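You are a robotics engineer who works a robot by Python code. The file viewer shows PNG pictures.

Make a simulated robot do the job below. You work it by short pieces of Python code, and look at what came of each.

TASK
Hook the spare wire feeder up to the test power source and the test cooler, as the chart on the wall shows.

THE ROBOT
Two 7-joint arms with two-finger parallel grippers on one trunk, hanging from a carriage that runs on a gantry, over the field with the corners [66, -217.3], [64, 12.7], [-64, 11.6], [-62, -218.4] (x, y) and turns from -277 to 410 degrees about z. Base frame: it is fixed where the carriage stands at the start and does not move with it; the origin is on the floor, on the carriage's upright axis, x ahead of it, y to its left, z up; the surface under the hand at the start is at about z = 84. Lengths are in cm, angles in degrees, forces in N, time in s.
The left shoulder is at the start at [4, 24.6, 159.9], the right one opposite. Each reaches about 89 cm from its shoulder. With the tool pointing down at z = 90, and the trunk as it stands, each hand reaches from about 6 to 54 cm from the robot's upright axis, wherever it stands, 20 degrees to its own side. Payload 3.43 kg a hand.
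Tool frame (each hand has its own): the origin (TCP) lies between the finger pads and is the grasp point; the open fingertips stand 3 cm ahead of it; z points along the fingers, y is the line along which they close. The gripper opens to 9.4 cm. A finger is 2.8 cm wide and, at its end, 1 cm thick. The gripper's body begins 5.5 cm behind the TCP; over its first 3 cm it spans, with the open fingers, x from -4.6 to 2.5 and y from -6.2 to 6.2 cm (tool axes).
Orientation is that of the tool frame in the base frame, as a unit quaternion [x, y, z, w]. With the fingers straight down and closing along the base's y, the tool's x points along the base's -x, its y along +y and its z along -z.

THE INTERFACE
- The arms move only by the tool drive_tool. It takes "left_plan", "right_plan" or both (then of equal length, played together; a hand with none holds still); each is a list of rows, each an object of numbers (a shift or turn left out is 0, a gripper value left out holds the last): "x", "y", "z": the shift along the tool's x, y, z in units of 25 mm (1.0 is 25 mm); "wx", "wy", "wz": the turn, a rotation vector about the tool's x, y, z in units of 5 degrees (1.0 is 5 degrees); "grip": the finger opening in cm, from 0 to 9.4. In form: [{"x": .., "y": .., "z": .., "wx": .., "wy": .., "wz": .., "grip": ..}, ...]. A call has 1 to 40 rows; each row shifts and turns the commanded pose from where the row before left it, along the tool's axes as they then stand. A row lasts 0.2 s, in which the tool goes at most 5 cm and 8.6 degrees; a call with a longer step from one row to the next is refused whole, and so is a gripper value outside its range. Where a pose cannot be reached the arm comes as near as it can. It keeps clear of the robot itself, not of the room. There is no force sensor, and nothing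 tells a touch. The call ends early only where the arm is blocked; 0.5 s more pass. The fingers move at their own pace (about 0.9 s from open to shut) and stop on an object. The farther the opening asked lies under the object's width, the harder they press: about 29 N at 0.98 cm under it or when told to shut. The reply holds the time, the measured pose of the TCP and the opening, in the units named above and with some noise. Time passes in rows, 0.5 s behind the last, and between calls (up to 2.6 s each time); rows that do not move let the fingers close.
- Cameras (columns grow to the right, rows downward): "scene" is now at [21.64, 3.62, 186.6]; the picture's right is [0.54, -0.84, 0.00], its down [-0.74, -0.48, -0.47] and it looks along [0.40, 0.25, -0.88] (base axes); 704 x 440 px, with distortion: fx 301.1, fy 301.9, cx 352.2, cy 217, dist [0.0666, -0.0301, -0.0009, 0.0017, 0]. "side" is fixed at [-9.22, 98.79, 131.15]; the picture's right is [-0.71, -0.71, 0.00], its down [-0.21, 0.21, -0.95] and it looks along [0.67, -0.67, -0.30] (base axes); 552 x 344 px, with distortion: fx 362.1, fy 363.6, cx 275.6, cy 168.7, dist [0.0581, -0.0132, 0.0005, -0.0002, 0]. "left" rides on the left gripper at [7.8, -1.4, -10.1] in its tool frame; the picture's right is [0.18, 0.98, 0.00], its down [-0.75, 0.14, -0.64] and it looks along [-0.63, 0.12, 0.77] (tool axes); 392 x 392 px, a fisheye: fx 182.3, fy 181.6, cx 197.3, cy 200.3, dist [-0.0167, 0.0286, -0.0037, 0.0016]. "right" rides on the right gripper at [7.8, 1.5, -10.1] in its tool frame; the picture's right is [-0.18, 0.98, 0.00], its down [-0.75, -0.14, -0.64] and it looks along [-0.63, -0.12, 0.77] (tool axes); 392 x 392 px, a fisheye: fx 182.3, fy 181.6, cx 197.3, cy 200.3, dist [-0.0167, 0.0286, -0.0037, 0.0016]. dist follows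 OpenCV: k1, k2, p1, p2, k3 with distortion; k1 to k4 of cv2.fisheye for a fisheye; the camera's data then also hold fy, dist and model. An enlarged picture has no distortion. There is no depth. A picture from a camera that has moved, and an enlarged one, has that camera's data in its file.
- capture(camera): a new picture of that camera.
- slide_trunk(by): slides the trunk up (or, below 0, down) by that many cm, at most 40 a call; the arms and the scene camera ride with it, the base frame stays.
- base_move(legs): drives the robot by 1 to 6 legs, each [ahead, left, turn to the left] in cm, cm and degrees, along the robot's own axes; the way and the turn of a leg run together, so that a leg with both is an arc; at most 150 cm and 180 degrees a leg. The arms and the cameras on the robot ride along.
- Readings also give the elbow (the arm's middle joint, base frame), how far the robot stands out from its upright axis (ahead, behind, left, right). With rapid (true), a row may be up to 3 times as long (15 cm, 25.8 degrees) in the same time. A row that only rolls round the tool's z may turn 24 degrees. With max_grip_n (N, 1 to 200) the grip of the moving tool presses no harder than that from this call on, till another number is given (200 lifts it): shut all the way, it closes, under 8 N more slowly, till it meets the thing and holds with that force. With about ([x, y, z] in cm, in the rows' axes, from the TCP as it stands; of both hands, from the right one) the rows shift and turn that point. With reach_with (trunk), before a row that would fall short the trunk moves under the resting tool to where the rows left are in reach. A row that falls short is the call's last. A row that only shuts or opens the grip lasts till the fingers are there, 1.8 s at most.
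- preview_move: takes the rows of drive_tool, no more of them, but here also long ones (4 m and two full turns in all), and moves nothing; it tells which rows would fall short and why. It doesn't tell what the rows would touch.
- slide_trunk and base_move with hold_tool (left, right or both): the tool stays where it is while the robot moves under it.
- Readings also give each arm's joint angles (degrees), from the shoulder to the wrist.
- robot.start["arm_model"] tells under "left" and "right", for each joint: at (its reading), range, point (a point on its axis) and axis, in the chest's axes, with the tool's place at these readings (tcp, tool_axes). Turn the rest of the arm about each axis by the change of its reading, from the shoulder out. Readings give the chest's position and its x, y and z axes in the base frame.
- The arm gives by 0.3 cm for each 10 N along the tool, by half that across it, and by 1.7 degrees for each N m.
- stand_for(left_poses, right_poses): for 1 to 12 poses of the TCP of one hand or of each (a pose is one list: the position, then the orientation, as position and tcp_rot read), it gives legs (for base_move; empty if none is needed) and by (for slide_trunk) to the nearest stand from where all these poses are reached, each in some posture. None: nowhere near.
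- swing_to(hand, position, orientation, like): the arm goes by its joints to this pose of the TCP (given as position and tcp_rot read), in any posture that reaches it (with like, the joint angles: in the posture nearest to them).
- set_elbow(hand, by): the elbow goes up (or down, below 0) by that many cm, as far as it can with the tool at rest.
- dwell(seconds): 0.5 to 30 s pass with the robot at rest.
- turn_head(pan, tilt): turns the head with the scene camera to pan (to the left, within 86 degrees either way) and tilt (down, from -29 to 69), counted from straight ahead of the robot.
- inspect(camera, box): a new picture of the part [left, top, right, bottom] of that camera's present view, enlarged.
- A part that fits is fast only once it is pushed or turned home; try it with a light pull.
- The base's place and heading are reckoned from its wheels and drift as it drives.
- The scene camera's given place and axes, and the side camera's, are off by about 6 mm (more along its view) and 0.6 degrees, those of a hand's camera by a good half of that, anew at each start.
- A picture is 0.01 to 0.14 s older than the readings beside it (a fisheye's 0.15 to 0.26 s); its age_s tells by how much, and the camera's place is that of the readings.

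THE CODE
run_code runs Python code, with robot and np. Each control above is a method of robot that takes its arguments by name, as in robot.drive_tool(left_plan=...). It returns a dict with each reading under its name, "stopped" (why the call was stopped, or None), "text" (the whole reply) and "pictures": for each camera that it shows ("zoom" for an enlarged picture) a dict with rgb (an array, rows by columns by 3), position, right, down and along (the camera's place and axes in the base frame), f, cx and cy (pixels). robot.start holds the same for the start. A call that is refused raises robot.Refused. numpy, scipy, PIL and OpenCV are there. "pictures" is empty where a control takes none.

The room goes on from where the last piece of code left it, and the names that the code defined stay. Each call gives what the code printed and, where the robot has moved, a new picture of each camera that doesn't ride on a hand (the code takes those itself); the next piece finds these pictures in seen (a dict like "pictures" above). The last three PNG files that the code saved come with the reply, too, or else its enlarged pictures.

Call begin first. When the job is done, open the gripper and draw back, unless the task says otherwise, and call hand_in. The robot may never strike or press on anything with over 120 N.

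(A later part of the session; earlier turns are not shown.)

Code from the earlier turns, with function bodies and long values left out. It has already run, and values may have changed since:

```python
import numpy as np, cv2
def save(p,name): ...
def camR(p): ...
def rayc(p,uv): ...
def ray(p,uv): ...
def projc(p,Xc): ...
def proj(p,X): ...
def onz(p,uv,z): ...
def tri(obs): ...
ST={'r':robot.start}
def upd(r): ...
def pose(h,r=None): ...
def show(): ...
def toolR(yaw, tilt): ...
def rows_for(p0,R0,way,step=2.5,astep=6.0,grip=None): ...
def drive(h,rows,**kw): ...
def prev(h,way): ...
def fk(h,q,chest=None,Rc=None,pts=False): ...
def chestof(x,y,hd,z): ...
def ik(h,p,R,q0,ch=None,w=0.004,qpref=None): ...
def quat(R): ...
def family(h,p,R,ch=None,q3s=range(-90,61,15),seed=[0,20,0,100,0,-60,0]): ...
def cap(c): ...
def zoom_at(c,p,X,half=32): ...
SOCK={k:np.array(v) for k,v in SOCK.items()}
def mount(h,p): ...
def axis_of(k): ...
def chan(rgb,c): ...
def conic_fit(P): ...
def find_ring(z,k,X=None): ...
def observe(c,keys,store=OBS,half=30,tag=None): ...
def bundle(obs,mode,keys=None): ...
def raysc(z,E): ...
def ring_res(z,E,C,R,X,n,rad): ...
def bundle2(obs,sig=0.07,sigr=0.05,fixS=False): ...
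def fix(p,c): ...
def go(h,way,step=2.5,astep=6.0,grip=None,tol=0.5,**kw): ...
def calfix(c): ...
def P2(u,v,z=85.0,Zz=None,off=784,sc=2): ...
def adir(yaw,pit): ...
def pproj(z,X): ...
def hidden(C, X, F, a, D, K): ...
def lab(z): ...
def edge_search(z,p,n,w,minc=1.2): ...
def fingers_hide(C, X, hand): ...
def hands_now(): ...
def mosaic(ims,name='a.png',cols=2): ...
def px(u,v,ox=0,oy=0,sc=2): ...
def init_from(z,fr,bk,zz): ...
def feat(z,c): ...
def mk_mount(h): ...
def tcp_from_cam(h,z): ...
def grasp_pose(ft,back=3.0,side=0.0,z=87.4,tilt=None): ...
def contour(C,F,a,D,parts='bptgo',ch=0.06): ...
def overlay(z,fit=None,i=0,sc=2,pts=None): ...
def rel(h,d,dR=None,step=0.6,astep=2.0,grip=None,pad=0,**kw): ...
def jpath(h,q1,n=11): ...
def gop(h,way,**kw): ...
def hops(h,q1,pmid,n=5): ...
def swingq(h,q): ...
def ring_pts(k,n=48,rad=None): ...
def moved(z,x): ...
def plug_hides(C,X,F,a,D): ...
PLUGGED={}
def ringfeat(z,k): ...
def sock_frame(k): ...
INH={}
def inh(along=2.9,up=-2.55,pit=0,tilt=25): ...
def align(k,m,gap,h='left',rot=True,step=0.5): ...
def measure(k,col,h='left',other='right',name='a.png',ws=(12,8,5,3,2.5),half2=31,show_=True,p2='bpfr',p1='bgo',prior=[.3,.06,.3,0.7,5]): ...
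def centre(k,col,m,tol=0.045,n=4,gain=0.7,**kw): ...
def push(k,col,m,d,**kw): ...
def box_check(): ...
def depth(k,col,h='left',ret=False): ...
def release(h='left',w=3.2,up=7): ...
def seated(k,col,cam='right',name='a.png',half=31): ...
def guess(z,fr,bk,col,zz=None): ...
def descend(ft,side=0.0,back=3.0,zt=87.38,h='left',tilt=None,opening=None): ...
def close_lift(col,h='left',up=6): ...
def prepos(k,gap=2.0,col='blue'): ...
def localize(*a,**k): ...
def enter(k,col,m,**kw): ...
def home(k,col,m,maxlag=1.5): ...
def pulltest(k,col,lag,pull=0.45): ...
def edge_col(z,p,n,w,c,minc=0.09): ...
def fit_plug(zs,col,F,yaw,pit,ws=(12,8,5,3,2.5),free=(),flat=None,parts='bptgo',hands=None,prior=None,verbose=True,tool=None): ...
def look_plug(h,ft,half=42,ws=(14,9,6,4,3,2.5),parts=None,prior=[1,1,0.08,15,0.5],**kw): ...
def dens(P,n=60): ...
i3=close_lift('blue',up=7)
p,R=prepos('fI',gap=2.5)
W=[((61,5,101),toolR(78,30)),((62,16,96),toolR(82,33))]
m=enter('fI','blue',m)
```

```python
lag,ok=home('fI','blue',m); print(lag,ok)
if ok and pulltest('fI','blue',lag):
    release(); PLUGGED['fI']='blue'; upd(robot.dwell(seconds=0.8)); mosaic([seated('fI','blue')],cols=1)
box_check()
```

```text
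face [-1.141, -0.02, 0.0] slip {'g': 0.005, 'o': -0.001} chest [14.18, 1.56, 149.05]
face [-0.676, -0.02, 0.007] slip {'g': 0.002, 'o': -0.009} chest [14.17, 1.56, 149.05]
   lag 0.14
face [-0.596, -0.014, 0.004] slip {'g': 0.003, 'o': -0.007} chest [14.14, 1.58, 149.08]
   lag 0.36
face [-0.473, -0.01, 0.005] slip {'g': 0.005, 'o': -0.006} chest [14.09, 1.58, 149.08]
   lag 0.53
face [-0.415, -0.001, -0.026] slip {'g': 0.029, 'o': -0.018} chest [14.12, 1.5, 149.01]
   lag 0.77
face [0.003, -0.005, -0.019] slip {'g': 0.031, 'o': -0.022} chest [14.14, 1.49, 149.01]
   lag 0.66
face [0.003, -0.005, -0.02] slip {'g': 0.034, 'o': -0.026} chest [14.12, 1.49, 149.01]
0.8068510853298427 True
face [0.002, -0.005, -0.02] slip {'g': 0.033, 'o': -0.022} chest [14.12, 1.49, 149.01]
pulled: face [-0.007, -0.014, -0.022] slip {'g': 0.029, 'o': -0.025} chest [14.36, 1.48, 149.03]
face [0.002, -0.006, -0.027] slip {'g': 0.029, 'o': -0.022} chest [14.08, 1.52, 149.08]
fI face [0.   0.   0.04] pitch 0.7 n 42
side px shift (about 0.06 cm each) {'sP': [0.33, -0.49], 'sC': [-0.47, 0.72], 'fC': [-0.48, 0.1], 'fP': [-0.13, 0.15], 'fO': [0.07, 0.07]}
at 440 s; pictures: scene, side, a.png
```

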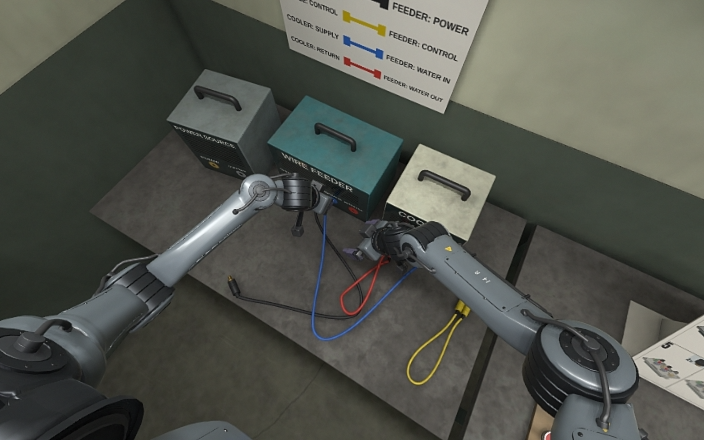

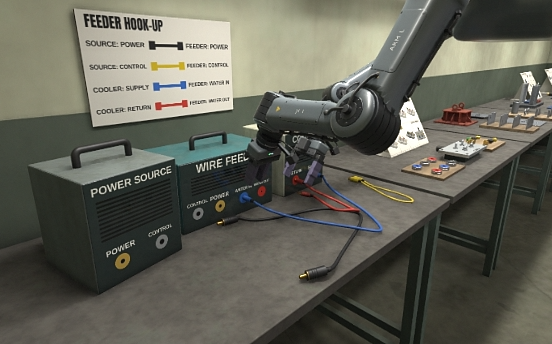

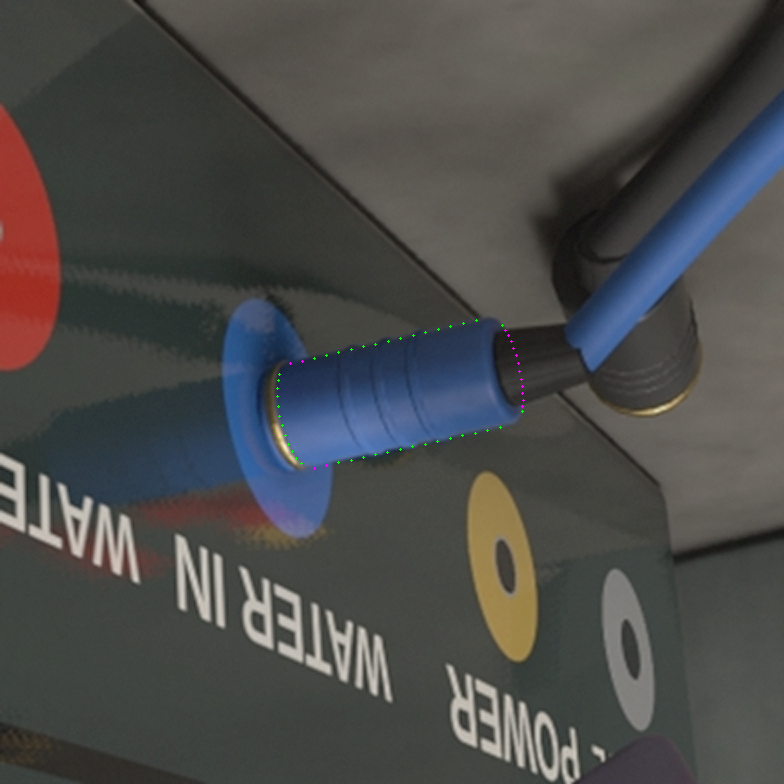

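```python
gop('right',[((58,10,100),toolR(75,25))]); gop('left',[((60,40,99),toolR(30,15))]); upd(robot.dwell(seconds=0.6)); show()
c=fix(cap('left'),'left'); zc=fix(zoom_at('left',c,[65,37,85],50),'left'); cr=fix(cap('right'),'right'); zr=fix(zoom_at('right',cr,[58,21,85.5],60),'right')
sc=fix(cap('scene'),'scene'); zsn=fix(zoom_at('scene',sc,[52,26,85],75),'scene'); save(zsn,'b.png')
mosaic([overlay(zc),overlay(zr)])
```

```text
left [59.96 39.95 98.86] z [ 0.23  0.13 -0.96] x [-0.84 -0.48 -0.26] w 3.16 q [2.9, 17.3, 12.8, 92.3, -64.2, -76.8, 83.0] elb [23.05, 36.84, 116.98]
right [ 57.98   9.9  100.12] z [ 0.12  0.41 -0.91] x [-0.23 -0.88 -0.42] w 9.43 q [68.9, 10.7, -108.1, 83.3, -39.6, -15.2, 79.2] elb [49.25, -26.38, 135.83]
base [14.27, 1.62, -0.0] chest [14.32, 1.55, 149.09] t 443.5
at 444 s; pictures: scene, side, b.png, a.png
```

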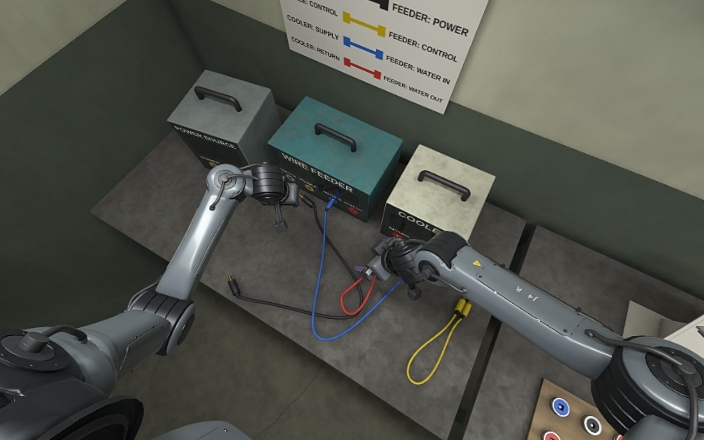

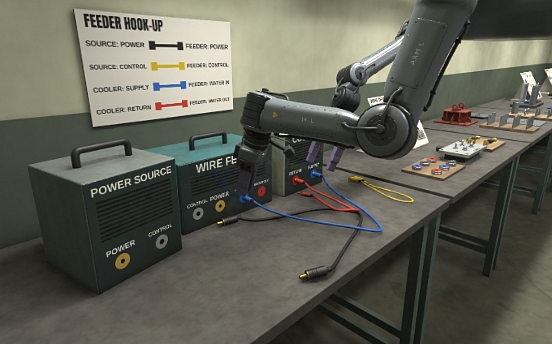

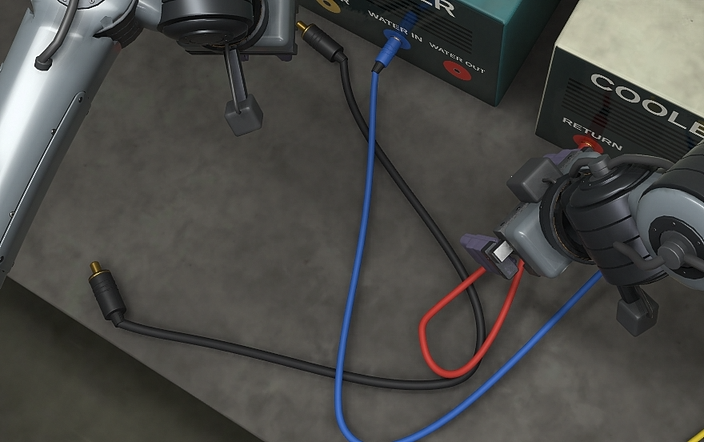

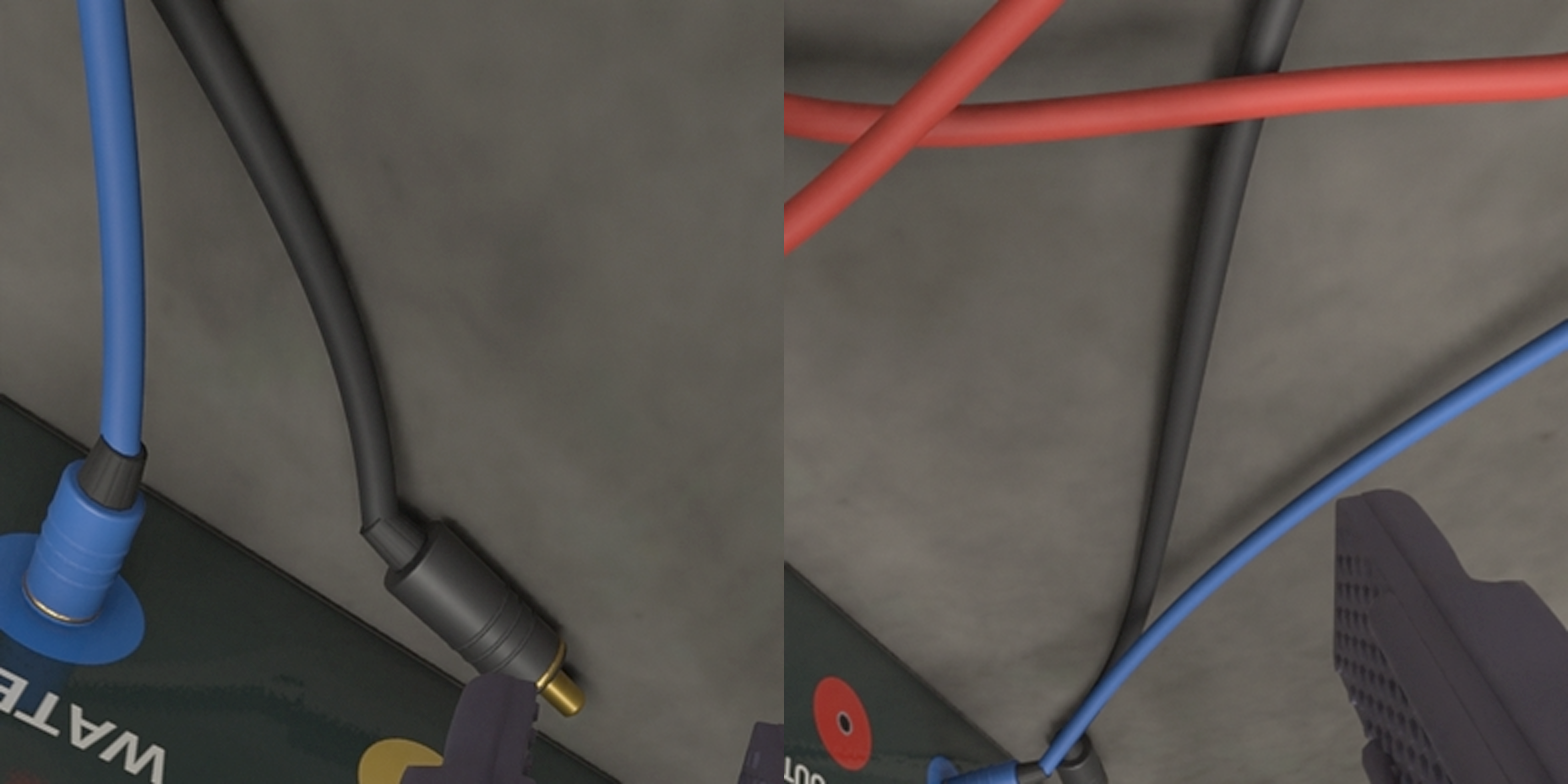

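```python
cr_=np.array([px(u,v,784) for u,v in [(1236,150),(1213,250),(1192,350),(1172,460),(1150,570)]])
for uv in [(440,240),(420,212),(400,184)]:
    print(min(((tri([(zsn,uv),(zr,q)])) for q in dens(cr_)),key=lambda t:t[1].sum()),onz(zsn,uv,85.0))
print([onz(zr,q,85.0).round(1).tolist() for q in cr_])
print('blue',[onz(zsn,uv,86).round(1).tolist() for uv in [(372,150),(368,200),(358,260),(347,330)]])
g=guess(zc,px(538,672),px(415,552),'black')
```

```text
(array([55.03, 16.97, 84.62]), array([0.01, 0.01])) [54.96 16.92 85.  ]
(array([56.57, 20.3 , 84.61]), array([0.02, 0.02])) [56.47 20.23 85.  ]
(array([58.14, 23.72, 84.57]), array([0.02, 0.02])) [58.02 23.63 85.  ]
[[53.4, 13.6, 85.0], [54.5, 15.6, 85.0], [55.7, 18.2, 85.0], [57.4, 21.8, 85.0], [59.7, 26.7, 85.0]]
blue [[59.5, 28.0, 86.0], [54.6, 25.4, 86.0], [48.8, 22.9, 86.0], [42.5, 20.1, 86.0]]
guess [68.12 42.05 85.1 ] 77.8 4.56
at 444 s; pictures: none, as the robot has not moved
```

```python
gop('right',[((58,-10,102),toolR(75,25))])
Rg=toolR(65,0); gop('left',[((57,26,98),toolR(55,5)),((56.0,19.0,92),Rg),((56.0,19.0,87.25),Rg)],step=1.0,grip=2.6)
upd(robot.drive_tool(left_plan=[dict(grip=2.0),dict(grip=1.4),dict(grip=1.0),dict(grip=0.0)],max_grip_n=12)); upd(robot.dwell(seconds=0.5)); print(ST['r']['left_width'])
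gop('left',[((56,19,87.5),Rg),((53,19.5,87.5),toolR(88,0))],step=0.3,astep=2); upd(robot.dwell(seconds=0.5))
mosaic([overlay(cap('left')),overlay(fix(zoom_at('side',fix(cap('side'),'side'),[57,33,86],45),'side'))[:,160:944]])
```

```text
0.81
at 458 s; pictures: scene, side, a.png
```

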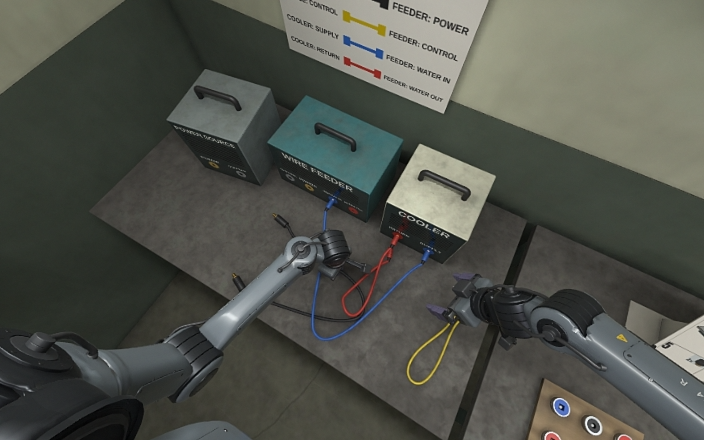

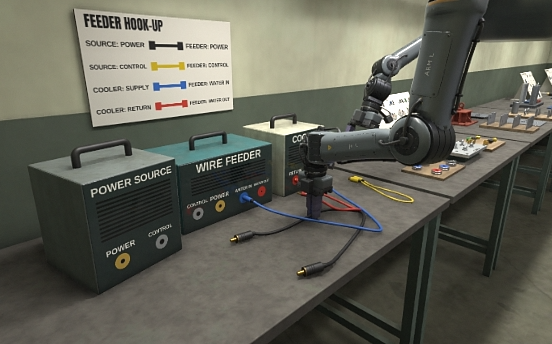

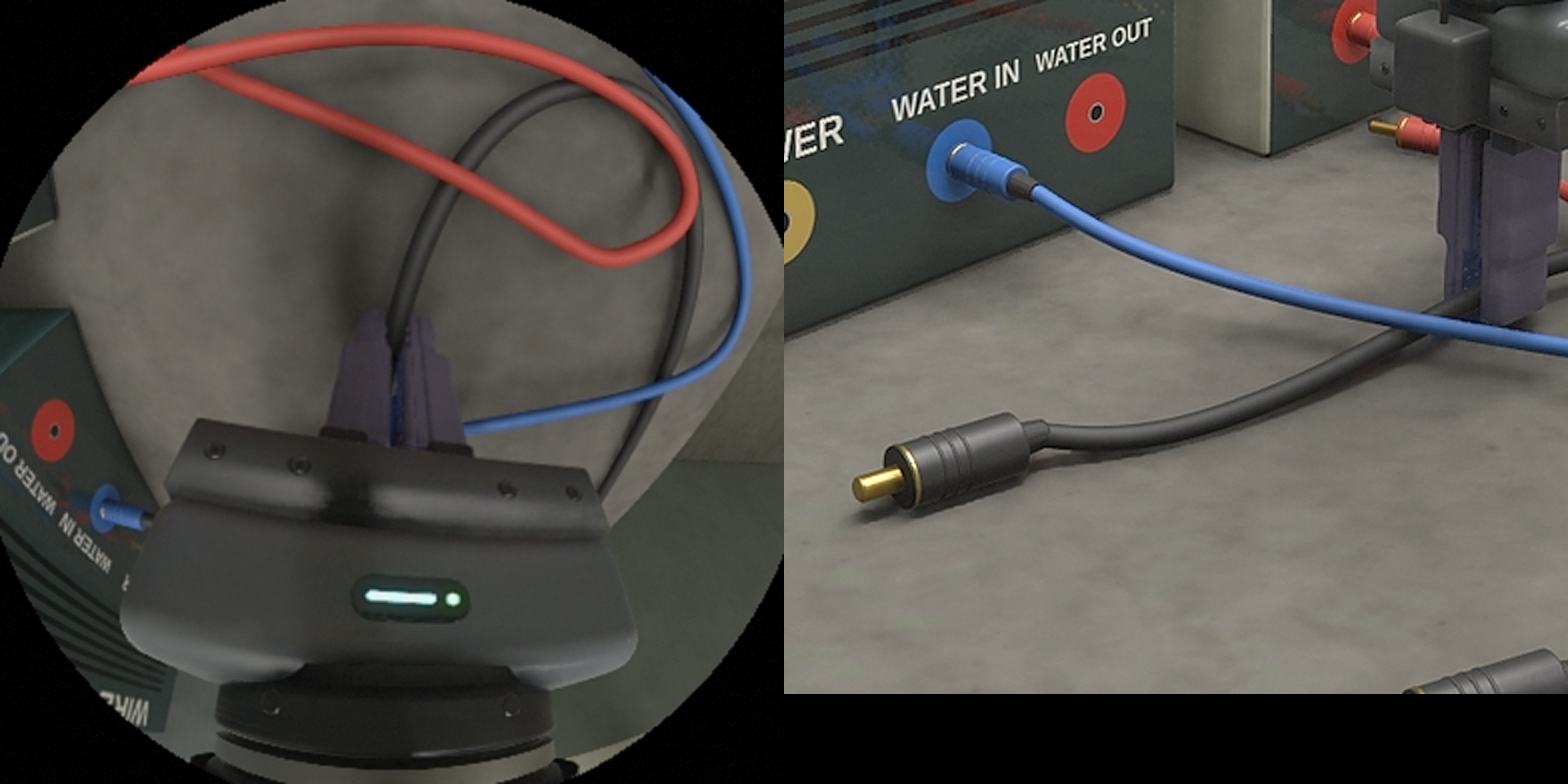

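```python
rel('left',[0,0,-0.25]); upd(robot.drive_tool(left_plan=[dict(grip=g) for g in (1.2,1.2,1.6,2.0,2.4,2.4,2.4)],max_grip_n=200))
p,R=pose('left'); gop('left',[(p+[0,0,9],R)],step=1.2)
sd=fix(cap('side'),'side'); zsd=fix(zoom_at('side',sd,[56,41,85],30),'side'); save(zsd,'b.png')
gop('left',[((56,42,96),toolR(85,12))],step=1.5,grip=3.5); upd(robot.dwell(seconds=0.6))
c=fix(cap('left'),'left'); zc=fix(zoom_at('left',c,[56,41,85],50),'left'); mosaic([overlay(zc)],cols=1); show()
```

```text
left [55.83 42.07 96.09] z [ 0.02  0.2  -0.98] x [-0.08 -0.98 -0.2 ] w 3.51 q [-0.1, 11.0, 16.4, 91.7, -43.2, -90.3, 112.3] elb [21.41, 33.71, 115.99]
right [ 58.11  -9.82 101.97] z [ 0.11  0.41 -0.91] x [-0.23 -0.88 -0.42] w 9.43 q [74.1, 40.5, -111.6, 101.2, -36.5, -9.3, 67.5] elb [44.47, -42.84, 140.26]
base [14.27, 1.62, -0.0] chest [14.28, 1.55, 148.89] t 466.2
at 466 s; pictures: scene, side, b.png, a.png
```

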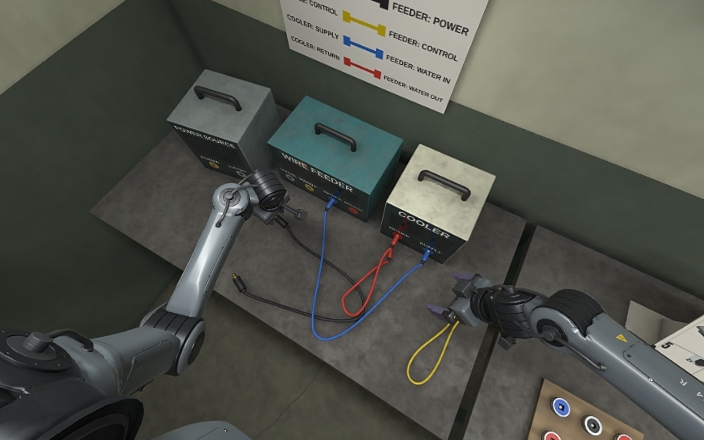

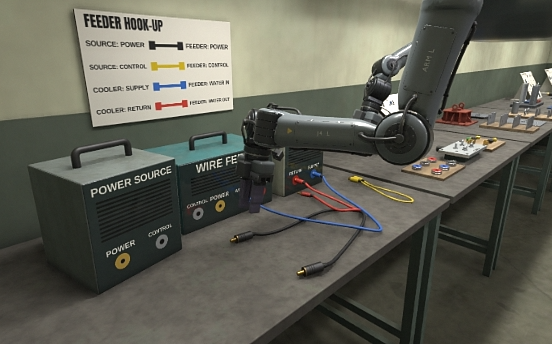

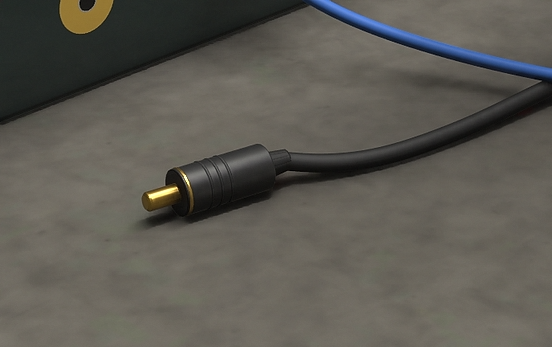

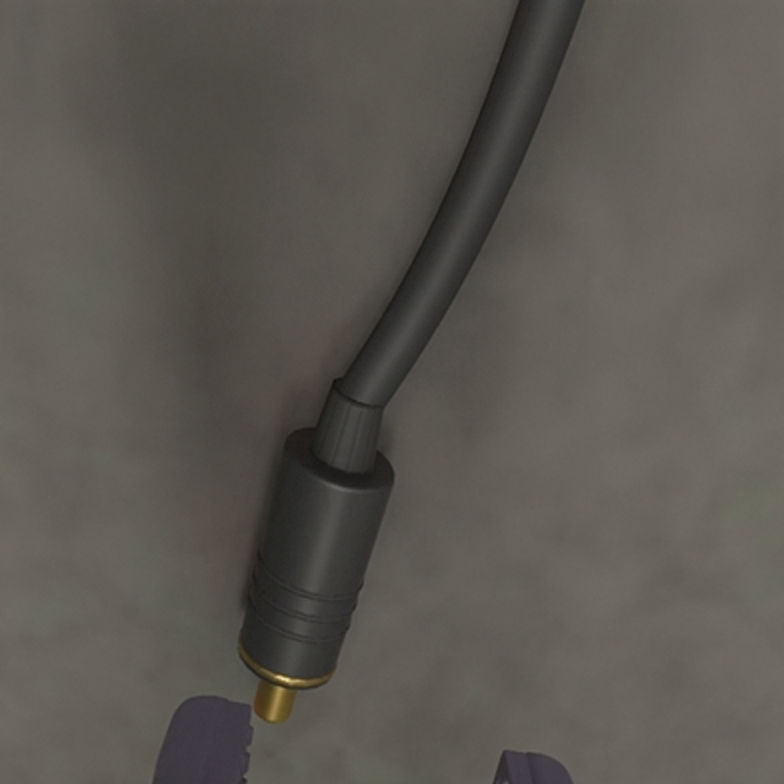

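```python
g=guess(zc,px(287,660),px(340,458),'black'); ft=fit_plug([zc],'black',g['F'],g['yaw'],0,parts='bptg',ws=(6,4,3,2.5),prior=[1,1,0.08,15,0.3])
i1,i2=descend(ft,back=3.3,opening=3.5); i3=close_lift('black',up=4.5); mosaic([i2,i3])
INH.update(inh(3.3,-2.4,-3)); p,R=prepos('fP',gap=2.5,col='black')
W=[((59,42,92.3),toolR(45,26)),(p,R)]; gop('left',W,step=1.0,astep=4); show()
print(prev('right',[((61,8,101),toolR(78,30)),((62,21,96.5),toolR(82,33))]))
```

```text
guess [57.73 45.6  85.1 ] 79.6 4.63
black F [57.77 45.5  85.12] yaw 79.0 pit 0.1 {} n [59] inl 52 med 0.27
black F [57.78 45.71 85.08] yaw 79.1 pit 0.3 {} n [49] inl 34 med 0.60
correction [ 0.12  0.23 -2.18]
down at [57.27 42.59 87.47]
width 2.08
width 2.08
left [63.32 40.58 91.  ] z [ 0.47  0.01 -0.88] x [-0.88 -0.01 -0.47] w 2.08 q [14.5, 50.5, -44.0, 81.6, -26.0, -31.2, 75.3] elb [26.29, 50.95, 127.09]
right [ 58.09  -9.83 101.96] z [ 0.11  0.41 -0.91] x [-0.23 -0.88 -0.42] w 9.43 q [74.1, 40.5, -111.6, 101.2, -36.5, -9.3, 67.5] elb [44.47, -42.84, 140.26]
base [14.26, 1.62, -0.0] chest [14.18, 1.51, 149.05] t 478.7
every row is in reach
at 479 s; pictures: scene, side, a.png
```

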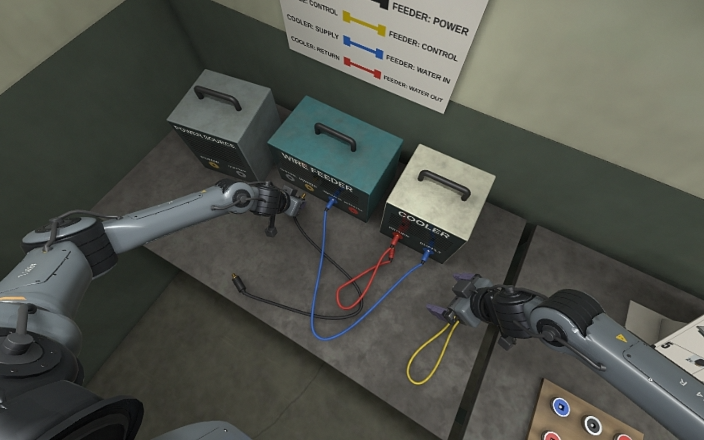

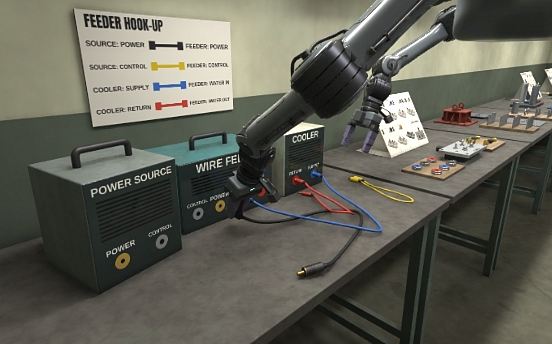

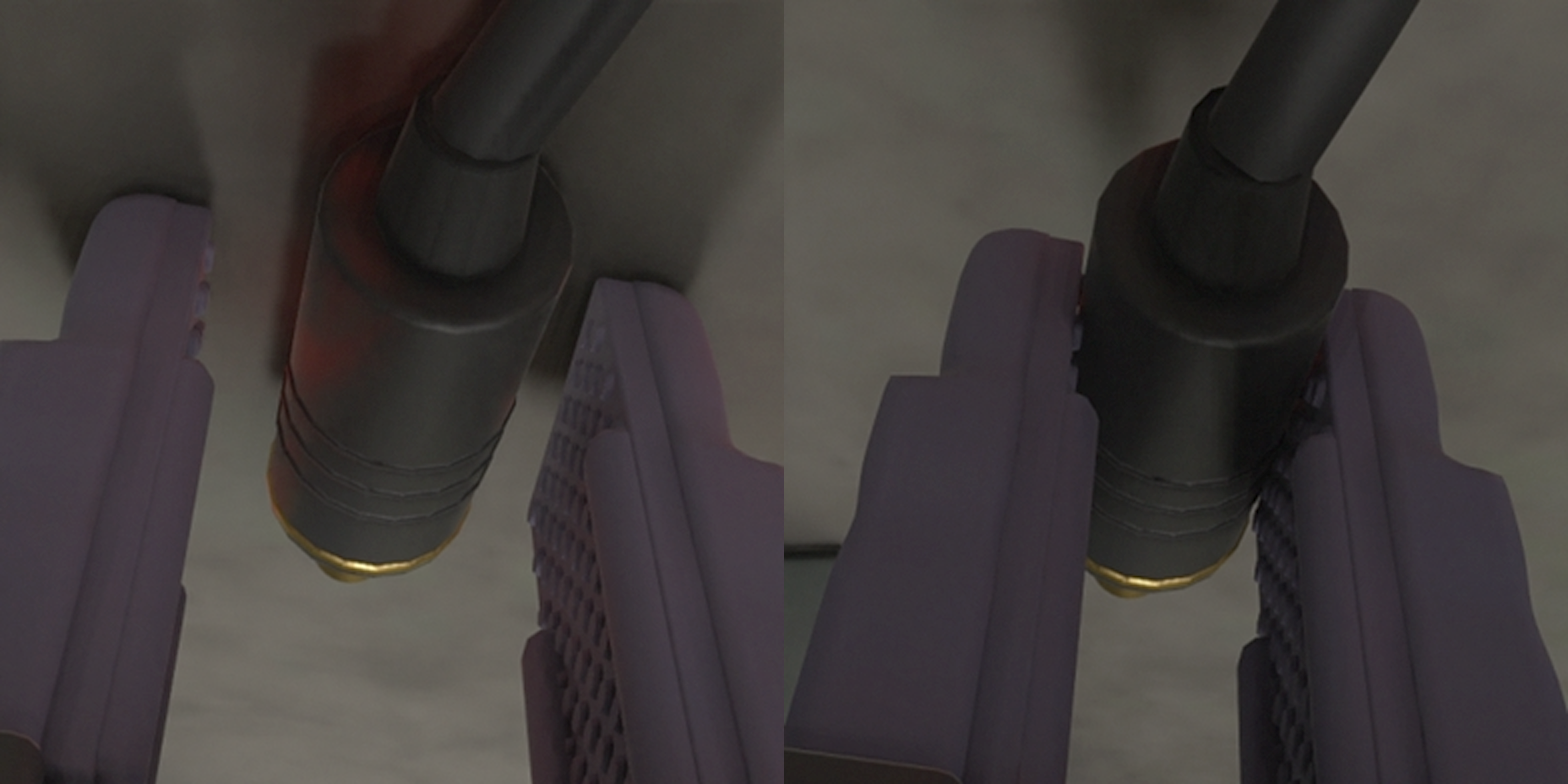

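```python
gop('right',[((61,8,101),toolR(78,30)),((62.5,21,96.5),toolR(82,33))],step=1.5); upd(robot.dwell(seconds=1)); show()
INH.update(inh(3.25,-2.35,0)); INH['F'][1]=-0.08
KB=dict(p1='g',p2='bpg',prior=[.3,.03,.3,0.3,5])
m=measure('fP','black',**KB)
```

```text
left [63.35 40.57 90.99] z [ 0.47  0.   -0.88] x [-0.88 -0.01 -0.47] w 2.08 q [14.6, 50.6, -44.1, 81.5, -26.1, -30.9, 75.0] elb [26.53, 50.68, 127.26]
right [62.32 20.83 96.41] z [ 0.08  0.54 -0.84] x [-0.12 -0.83 -0.55] w 9.43 q [62.6, -9.6, -109.8, 48.0, -30.7, 2.9, 65.6] elb [46.85, -14.95, 132.76]
base [14.27, 1.62, -0.0] chest [14.19, 1.52, 149.03] t 484.9
black F [66.64 40.56 88.83] yaw 0.5 pit 2.7 {} n [9, 37] inl 40 med 0.29
TIP along,left,up [-2.63 -0.06 -0.1 ] FACE [-4.13 -0.06 -0.17] dyaw -0.0 pitch 2.7 | in tool F [-1.8  -0.07  3.5 ] a [-0.91  0.    0.42]
at 485 s; pictures: scene, side, a.png
```

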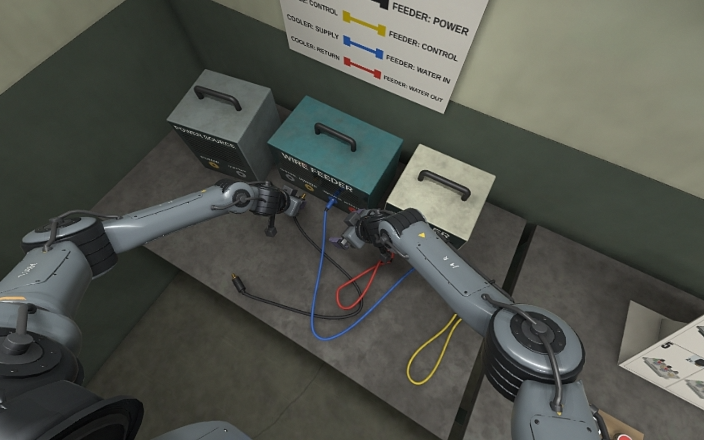

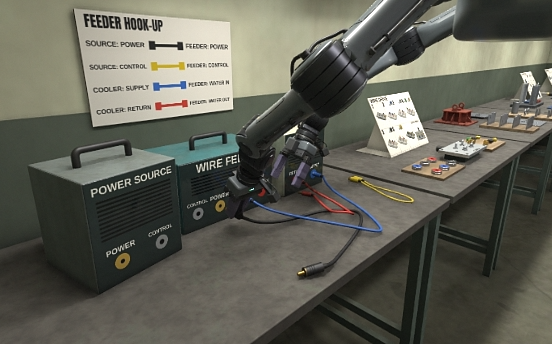

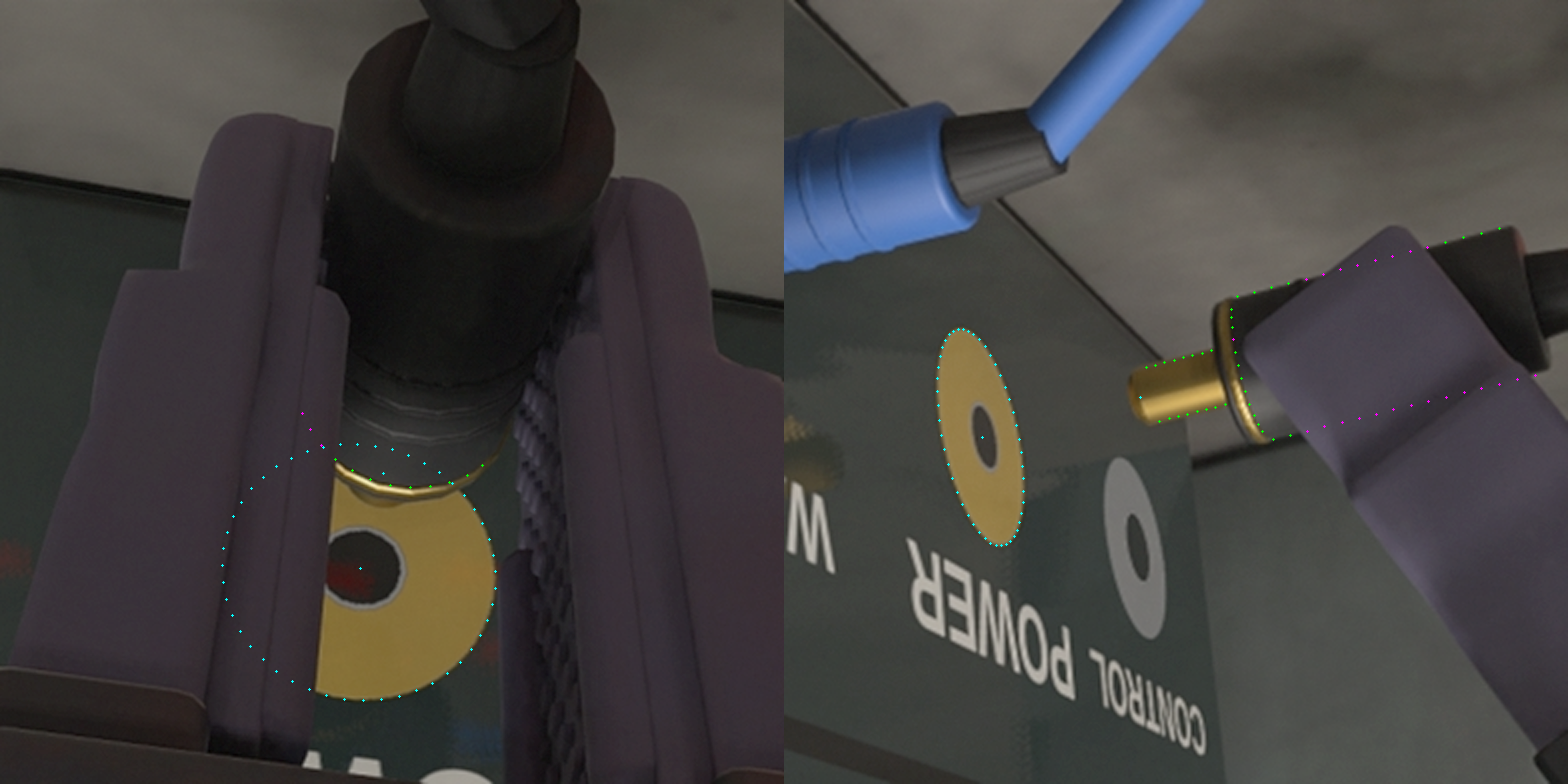

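```python
KB2=dict(p1='g',p2='bg',prior=[.08,.03,.08,0.3,1.0])
m=enter('fP','black',m,**KB2)
```

```text
moved [2.04 0.08 0.32] read [2.13 0.01 0.49]
black F [68.56 40.57 88.99] yaw 0.4 pit -0.5 {} n [8, 19] inl 23 med 0.17
TIP along,left,up [-0.71 -0.07 -0.03] FACE [-2.21 -0.07 -0.02] dyaw -0.1 pitch -0.5 | in tool F [-1.78 -0.05  3.53] a [-0.9   0.    0.44]
moved [0.41 0.07 0.03] read [ 0.41  0.2  -0.06]
black F [68.94 40.69 89.06] yaw 0.4 pit -0.3 {} n [8, 19] inl 24 med 0.15
TIP along,left,up [-0.32  0.04  0.05] FACE [-1.82  0.05  0.06] dyaw -0.1 pitch -0.3 | in tool F [-1.79 -0.05  3.53] a [-0.9   0.    0.44]
black F [69.01 40.71 89.01] yaw 0.4 pit -0.5 {} n [8, 18] inl 23 med 0.13
TIP along,left,up [-0.26  0.06 -0.01] FACE [-1.75  0.07  0.01] dyaw -0.1 pitch -0.5 | in tool F [-1.79 -0.05  3.54] a [-0.9   0.    0.44]
black F [68.92 40.66 88.99] yaw 0.5 pit -0.4 {} n [8, 19] inl 24 med 0.15
TIP along,left,up [-0.35  0.02 -0.02] FACE [-1.85  0.02 -0.01] dyaw -0.0 pitch -0.4 | in tool F [-1.79 -0.05  3.54] a [-0.9   0.    0.44]
push 0.8 [ 0.74 -0.04 -0.03]
black F [69.58 40.64 89.06] yaw 0.7 pit 0.2 {} n [8, 19] inl 20 med 0.29
TIP along,left,up [ 0.31 -0.    0.06] FACE [-1.19 -0.01  0.06] dyaw 0.1 pitch 0.2 | in tool F [-1.82 -0.08  3.44] a [-0.91  0.    0.42]
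at 494 s; pictures: scene, side, a.png
```

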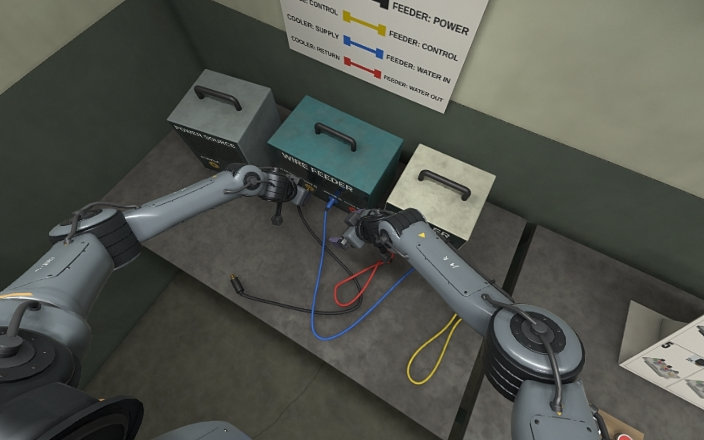

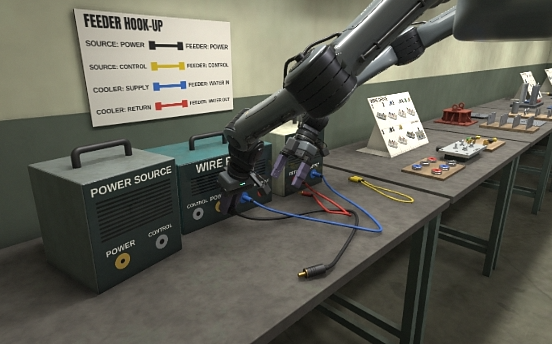

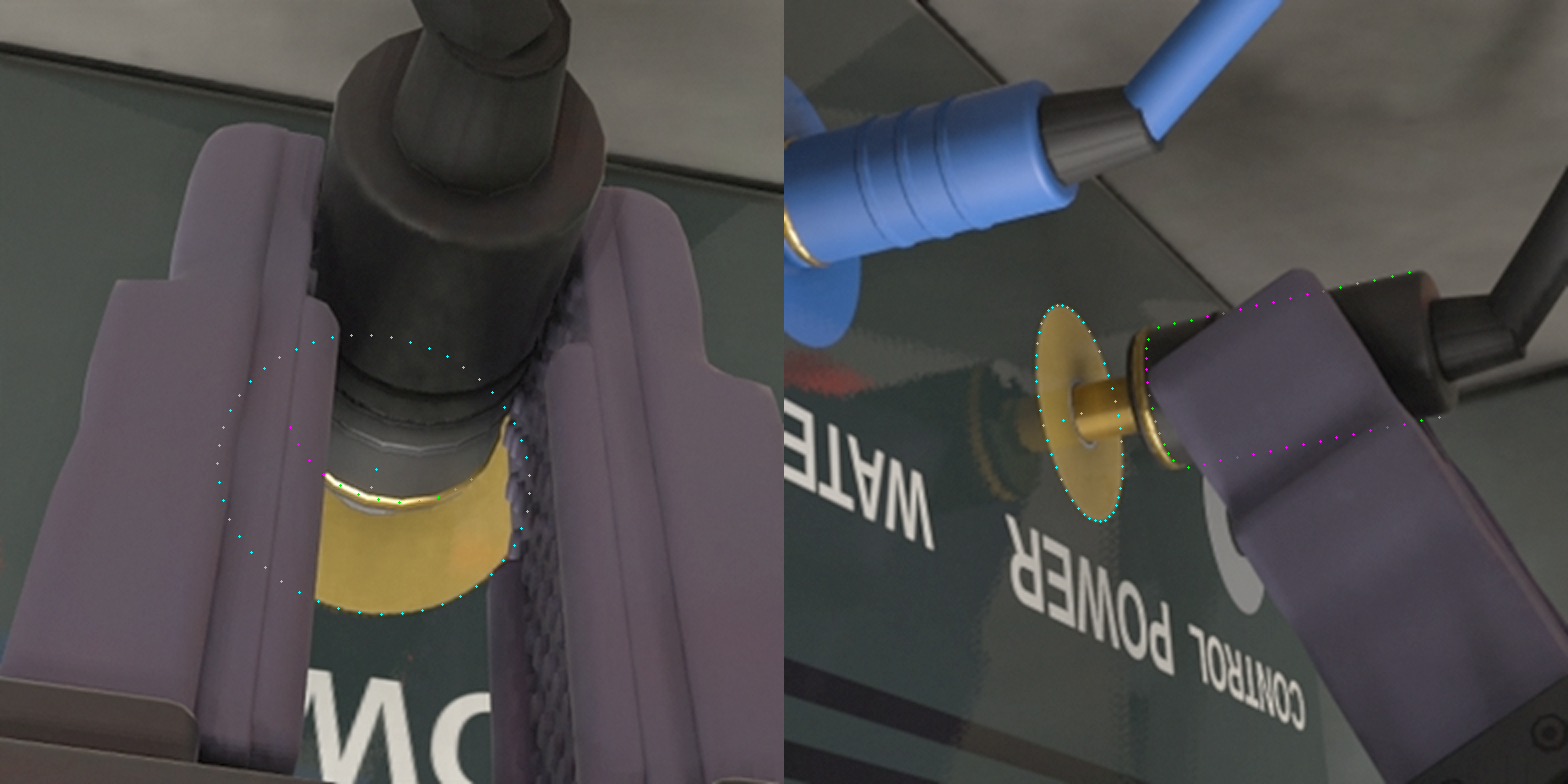

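```python
m['Ft']=np.array([-1.79,-0.06,3.52])
lag,ok=home('fP','black',m); print(lag,ok)
held=ok and pulltest('fP','black',lag); print('held',held)
c=fix(cap('right'),'right'); z=fix(zoom_at('right',c,SOCK['fP']-[2,0,0],31),'right'); mosaic([overlay(depth('fP','black',ret=True)[1]),overlay(z)])
```

```text
face [-1.179, 0.01, -0.03] slip {'g': 0.084, 'o': 0.059} chest [14.15, 1.53, 149.03]
face [-0.796, 0.014, -0.036] slip {'g': 0.084, 'o': 0.058} chest [14.15, 1.52, 149.03]
   lag 0.22
face [-0.603, 0.021, -0.035] slip {'g': 0.085, 'o': -0.008} chest [14.24, 1.39, 148.9]
   lag 0.32
face [-0.534, 0.017, -0.028] slip {'g': 0.083, 'o': 0.006} chest [14.21, 1.4, 148.9]
   lag 0.56
face [-0.431, 0.021, -0.029] slip {'g': 0.081, 'o': 0.001} chest [14.05, 1.56, 148.9]
   lag 0.75
face [-0.067, 0.02, -0.031] slip {'g': 0.067, 'o': -0.022} chest [14.08, 1.56, 148.89]
   lag 0.69
face [0.007, 0.028, -0.055] slip {'g': 0.099, 'o': -0.038} chest [14.01, 1.57, 148.9]
   lag 0.91
face [0.032, 0.027, -0.093] slip {'g': 0.128, 'o': -0.022} chest [14.01, 1.55, 148.89]
1.0390345007109871 True
face [0.032, 0.027, -0.093] slip {'g': 0.122, 'o': -0.034} chest [14.01, 1.55, 148.89]
pulled: face [0.013, 0.013, -0.089] slip {'g': 0.115, 'o': 0.097} chest [14.26, 1.62, 149.14]
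face [0.004, 0.017, -0.081] slip {'g': 0.112, 'o': -0.022} chest [14.35, 1.64, 149.05]
held True
face [0.004, 0.017, -0.081] slip {'g': 0.111, 'o': -0.001} chest [14.35, 1.64, 149.05]
at 506 s; pictures: scene, side, a.png
```

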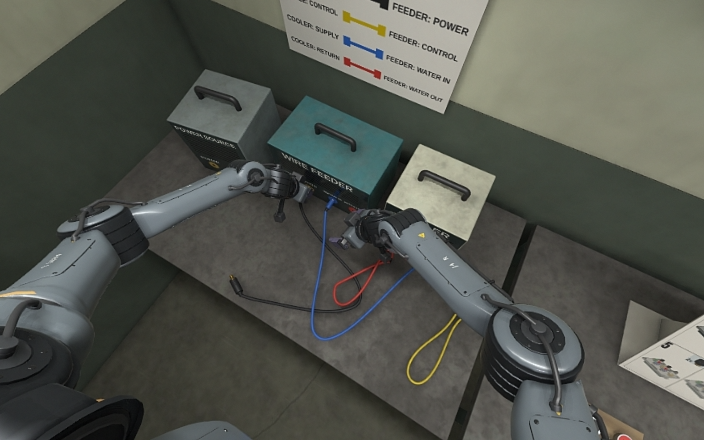

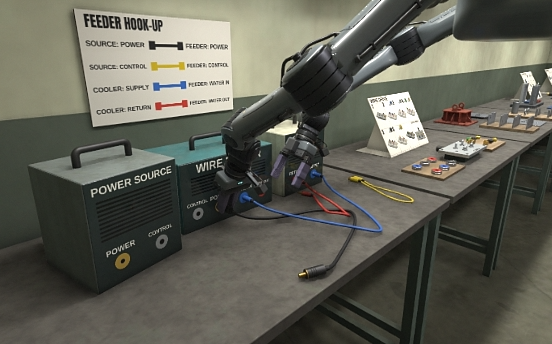

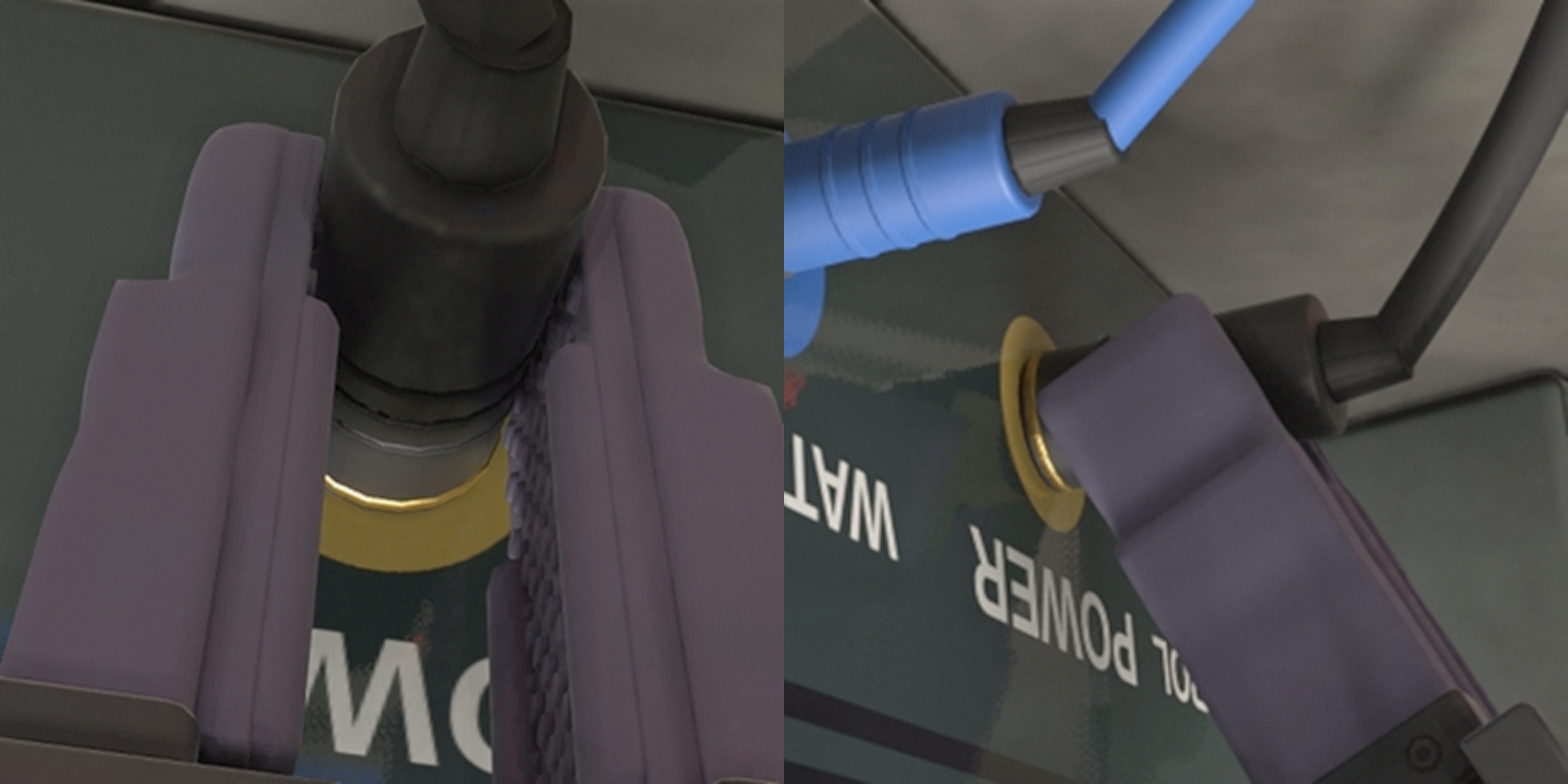

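```python
release(w=3.8); PLUGGED['fP']='black'; upd(robot.dwell(seconds=0.6)); im=seated('fP','black')
gop('right',[((58,8,102),toolR(75,25)),((56,-10,103),toolR(70,25))])
sc=fix(cap('scene'),'scene'); zsn=fix(zoom_at('scene',sc,[42,36,85],45),'scene'); mosaic([im,overlay(zsn,sc=1)])
show()
```

```text
fP face [-0.02  0.   -0.  ] pitch 0.4 n 46
left [64.72 40.65 97.88] z [ 0.43  0.   -0.9 ] x [-0.9  -0.01 -0.43] w 3.76 q [18.5, 54.0, -39.0, 88.6, -42.2, -34.9, 84.7] elb [27.67, 52.44, 129.51]
right [ 56.09 -10.02 102.88] z [ 0.14  0.4  -0.91] x [-0.31 -0.85 -0.42] w 9.43 q [73.3, 43.5, -110.9, 107.4, -36.5, -14.8, 72.5] elb [43.03, -44.42, 140.34]
base [14.27, 1.62, -0.0] chest [14.37, 1.65, 149.1] t 514.4
at 514 s; pictures: scene, side, a.png
```

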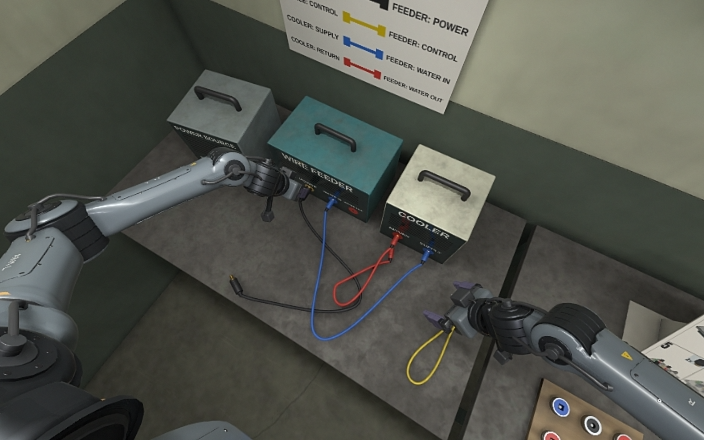

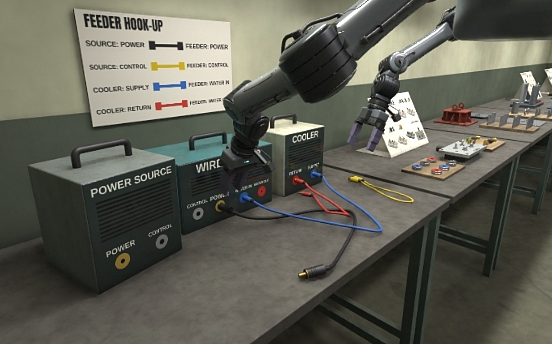

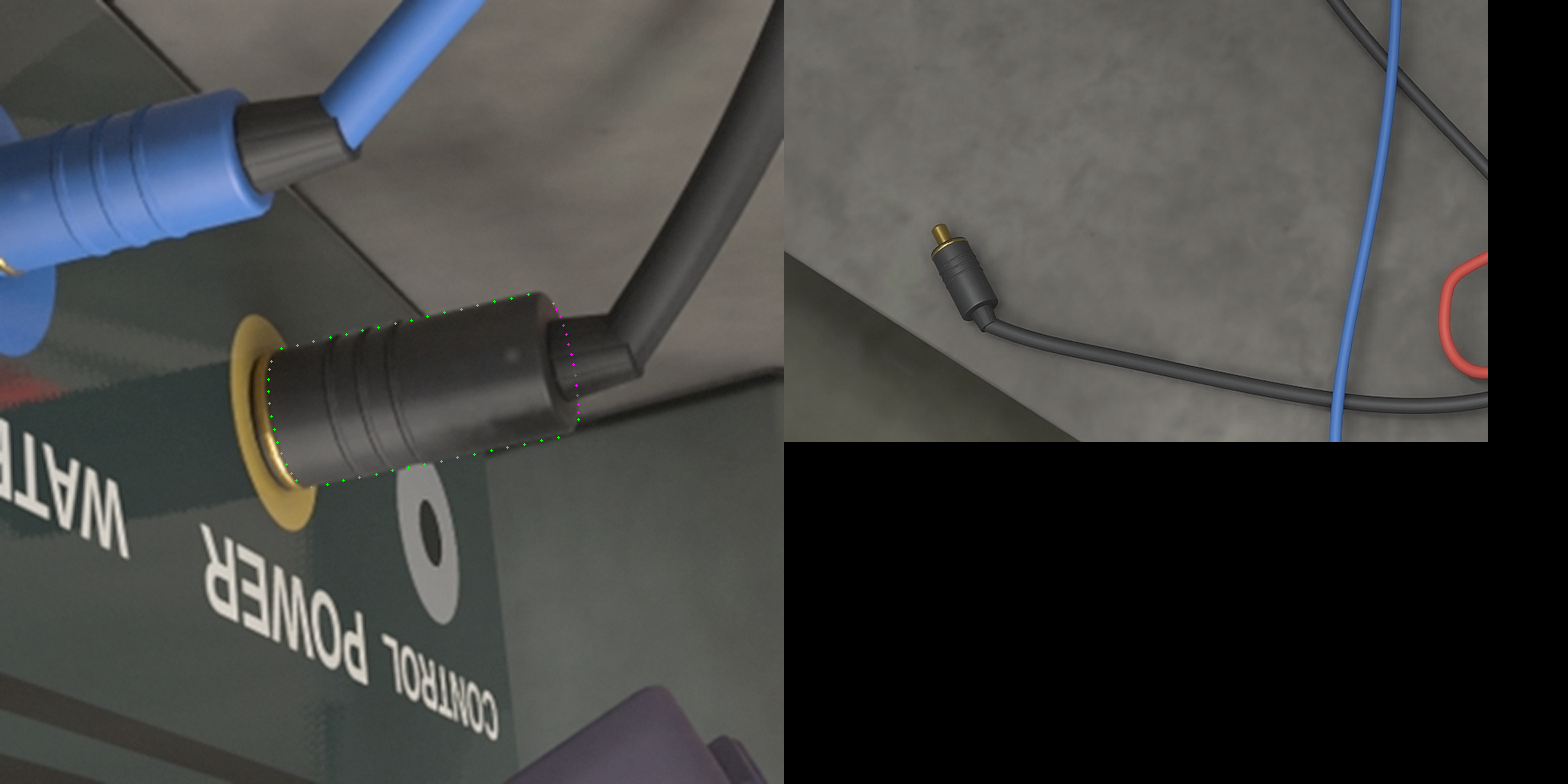

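```python
g=guess(zsn,(948-784,246),(981-784,308),'black'); gp,gR=grasp_pose(g,3.3)
W=[((52,42,99),toolR(20,15)),(gp+g['a']*3+[0,0,8],toolR(g['yaw'],12))]
print(prev('left',W+[(gp,gR)]))
for m_,q in family('left',gp,gR,seed=[0,30,0,100,-30,-60,100],q3s=range(-90,46,15)): print(round(m_),np.round(q))
```

```text
guess [34.98 44.73 85.1 ] 64.7 4.5
every row is in reach
12 [ 17.  66. -90. 107. -11. -63. 160.]
22 [  3.  65. -75. 107.  -7. -64. 150.]
33 [-10.  63. -60. 107.  -1. -64. 139.]
37 [-22.  58. -45. 107.   6. -64. 124.]
33 [-33.  48. -30. 107.  15. -63. 104.]
26 [-40.  31. -15. 106.  24. -59.  76.]
25 [-41.  10.   0. 106.  28. -53.  47.]
13 [-36. -10.  15. 106.  26. -48.  24.]
at 514 s; pictures: scene, side
```

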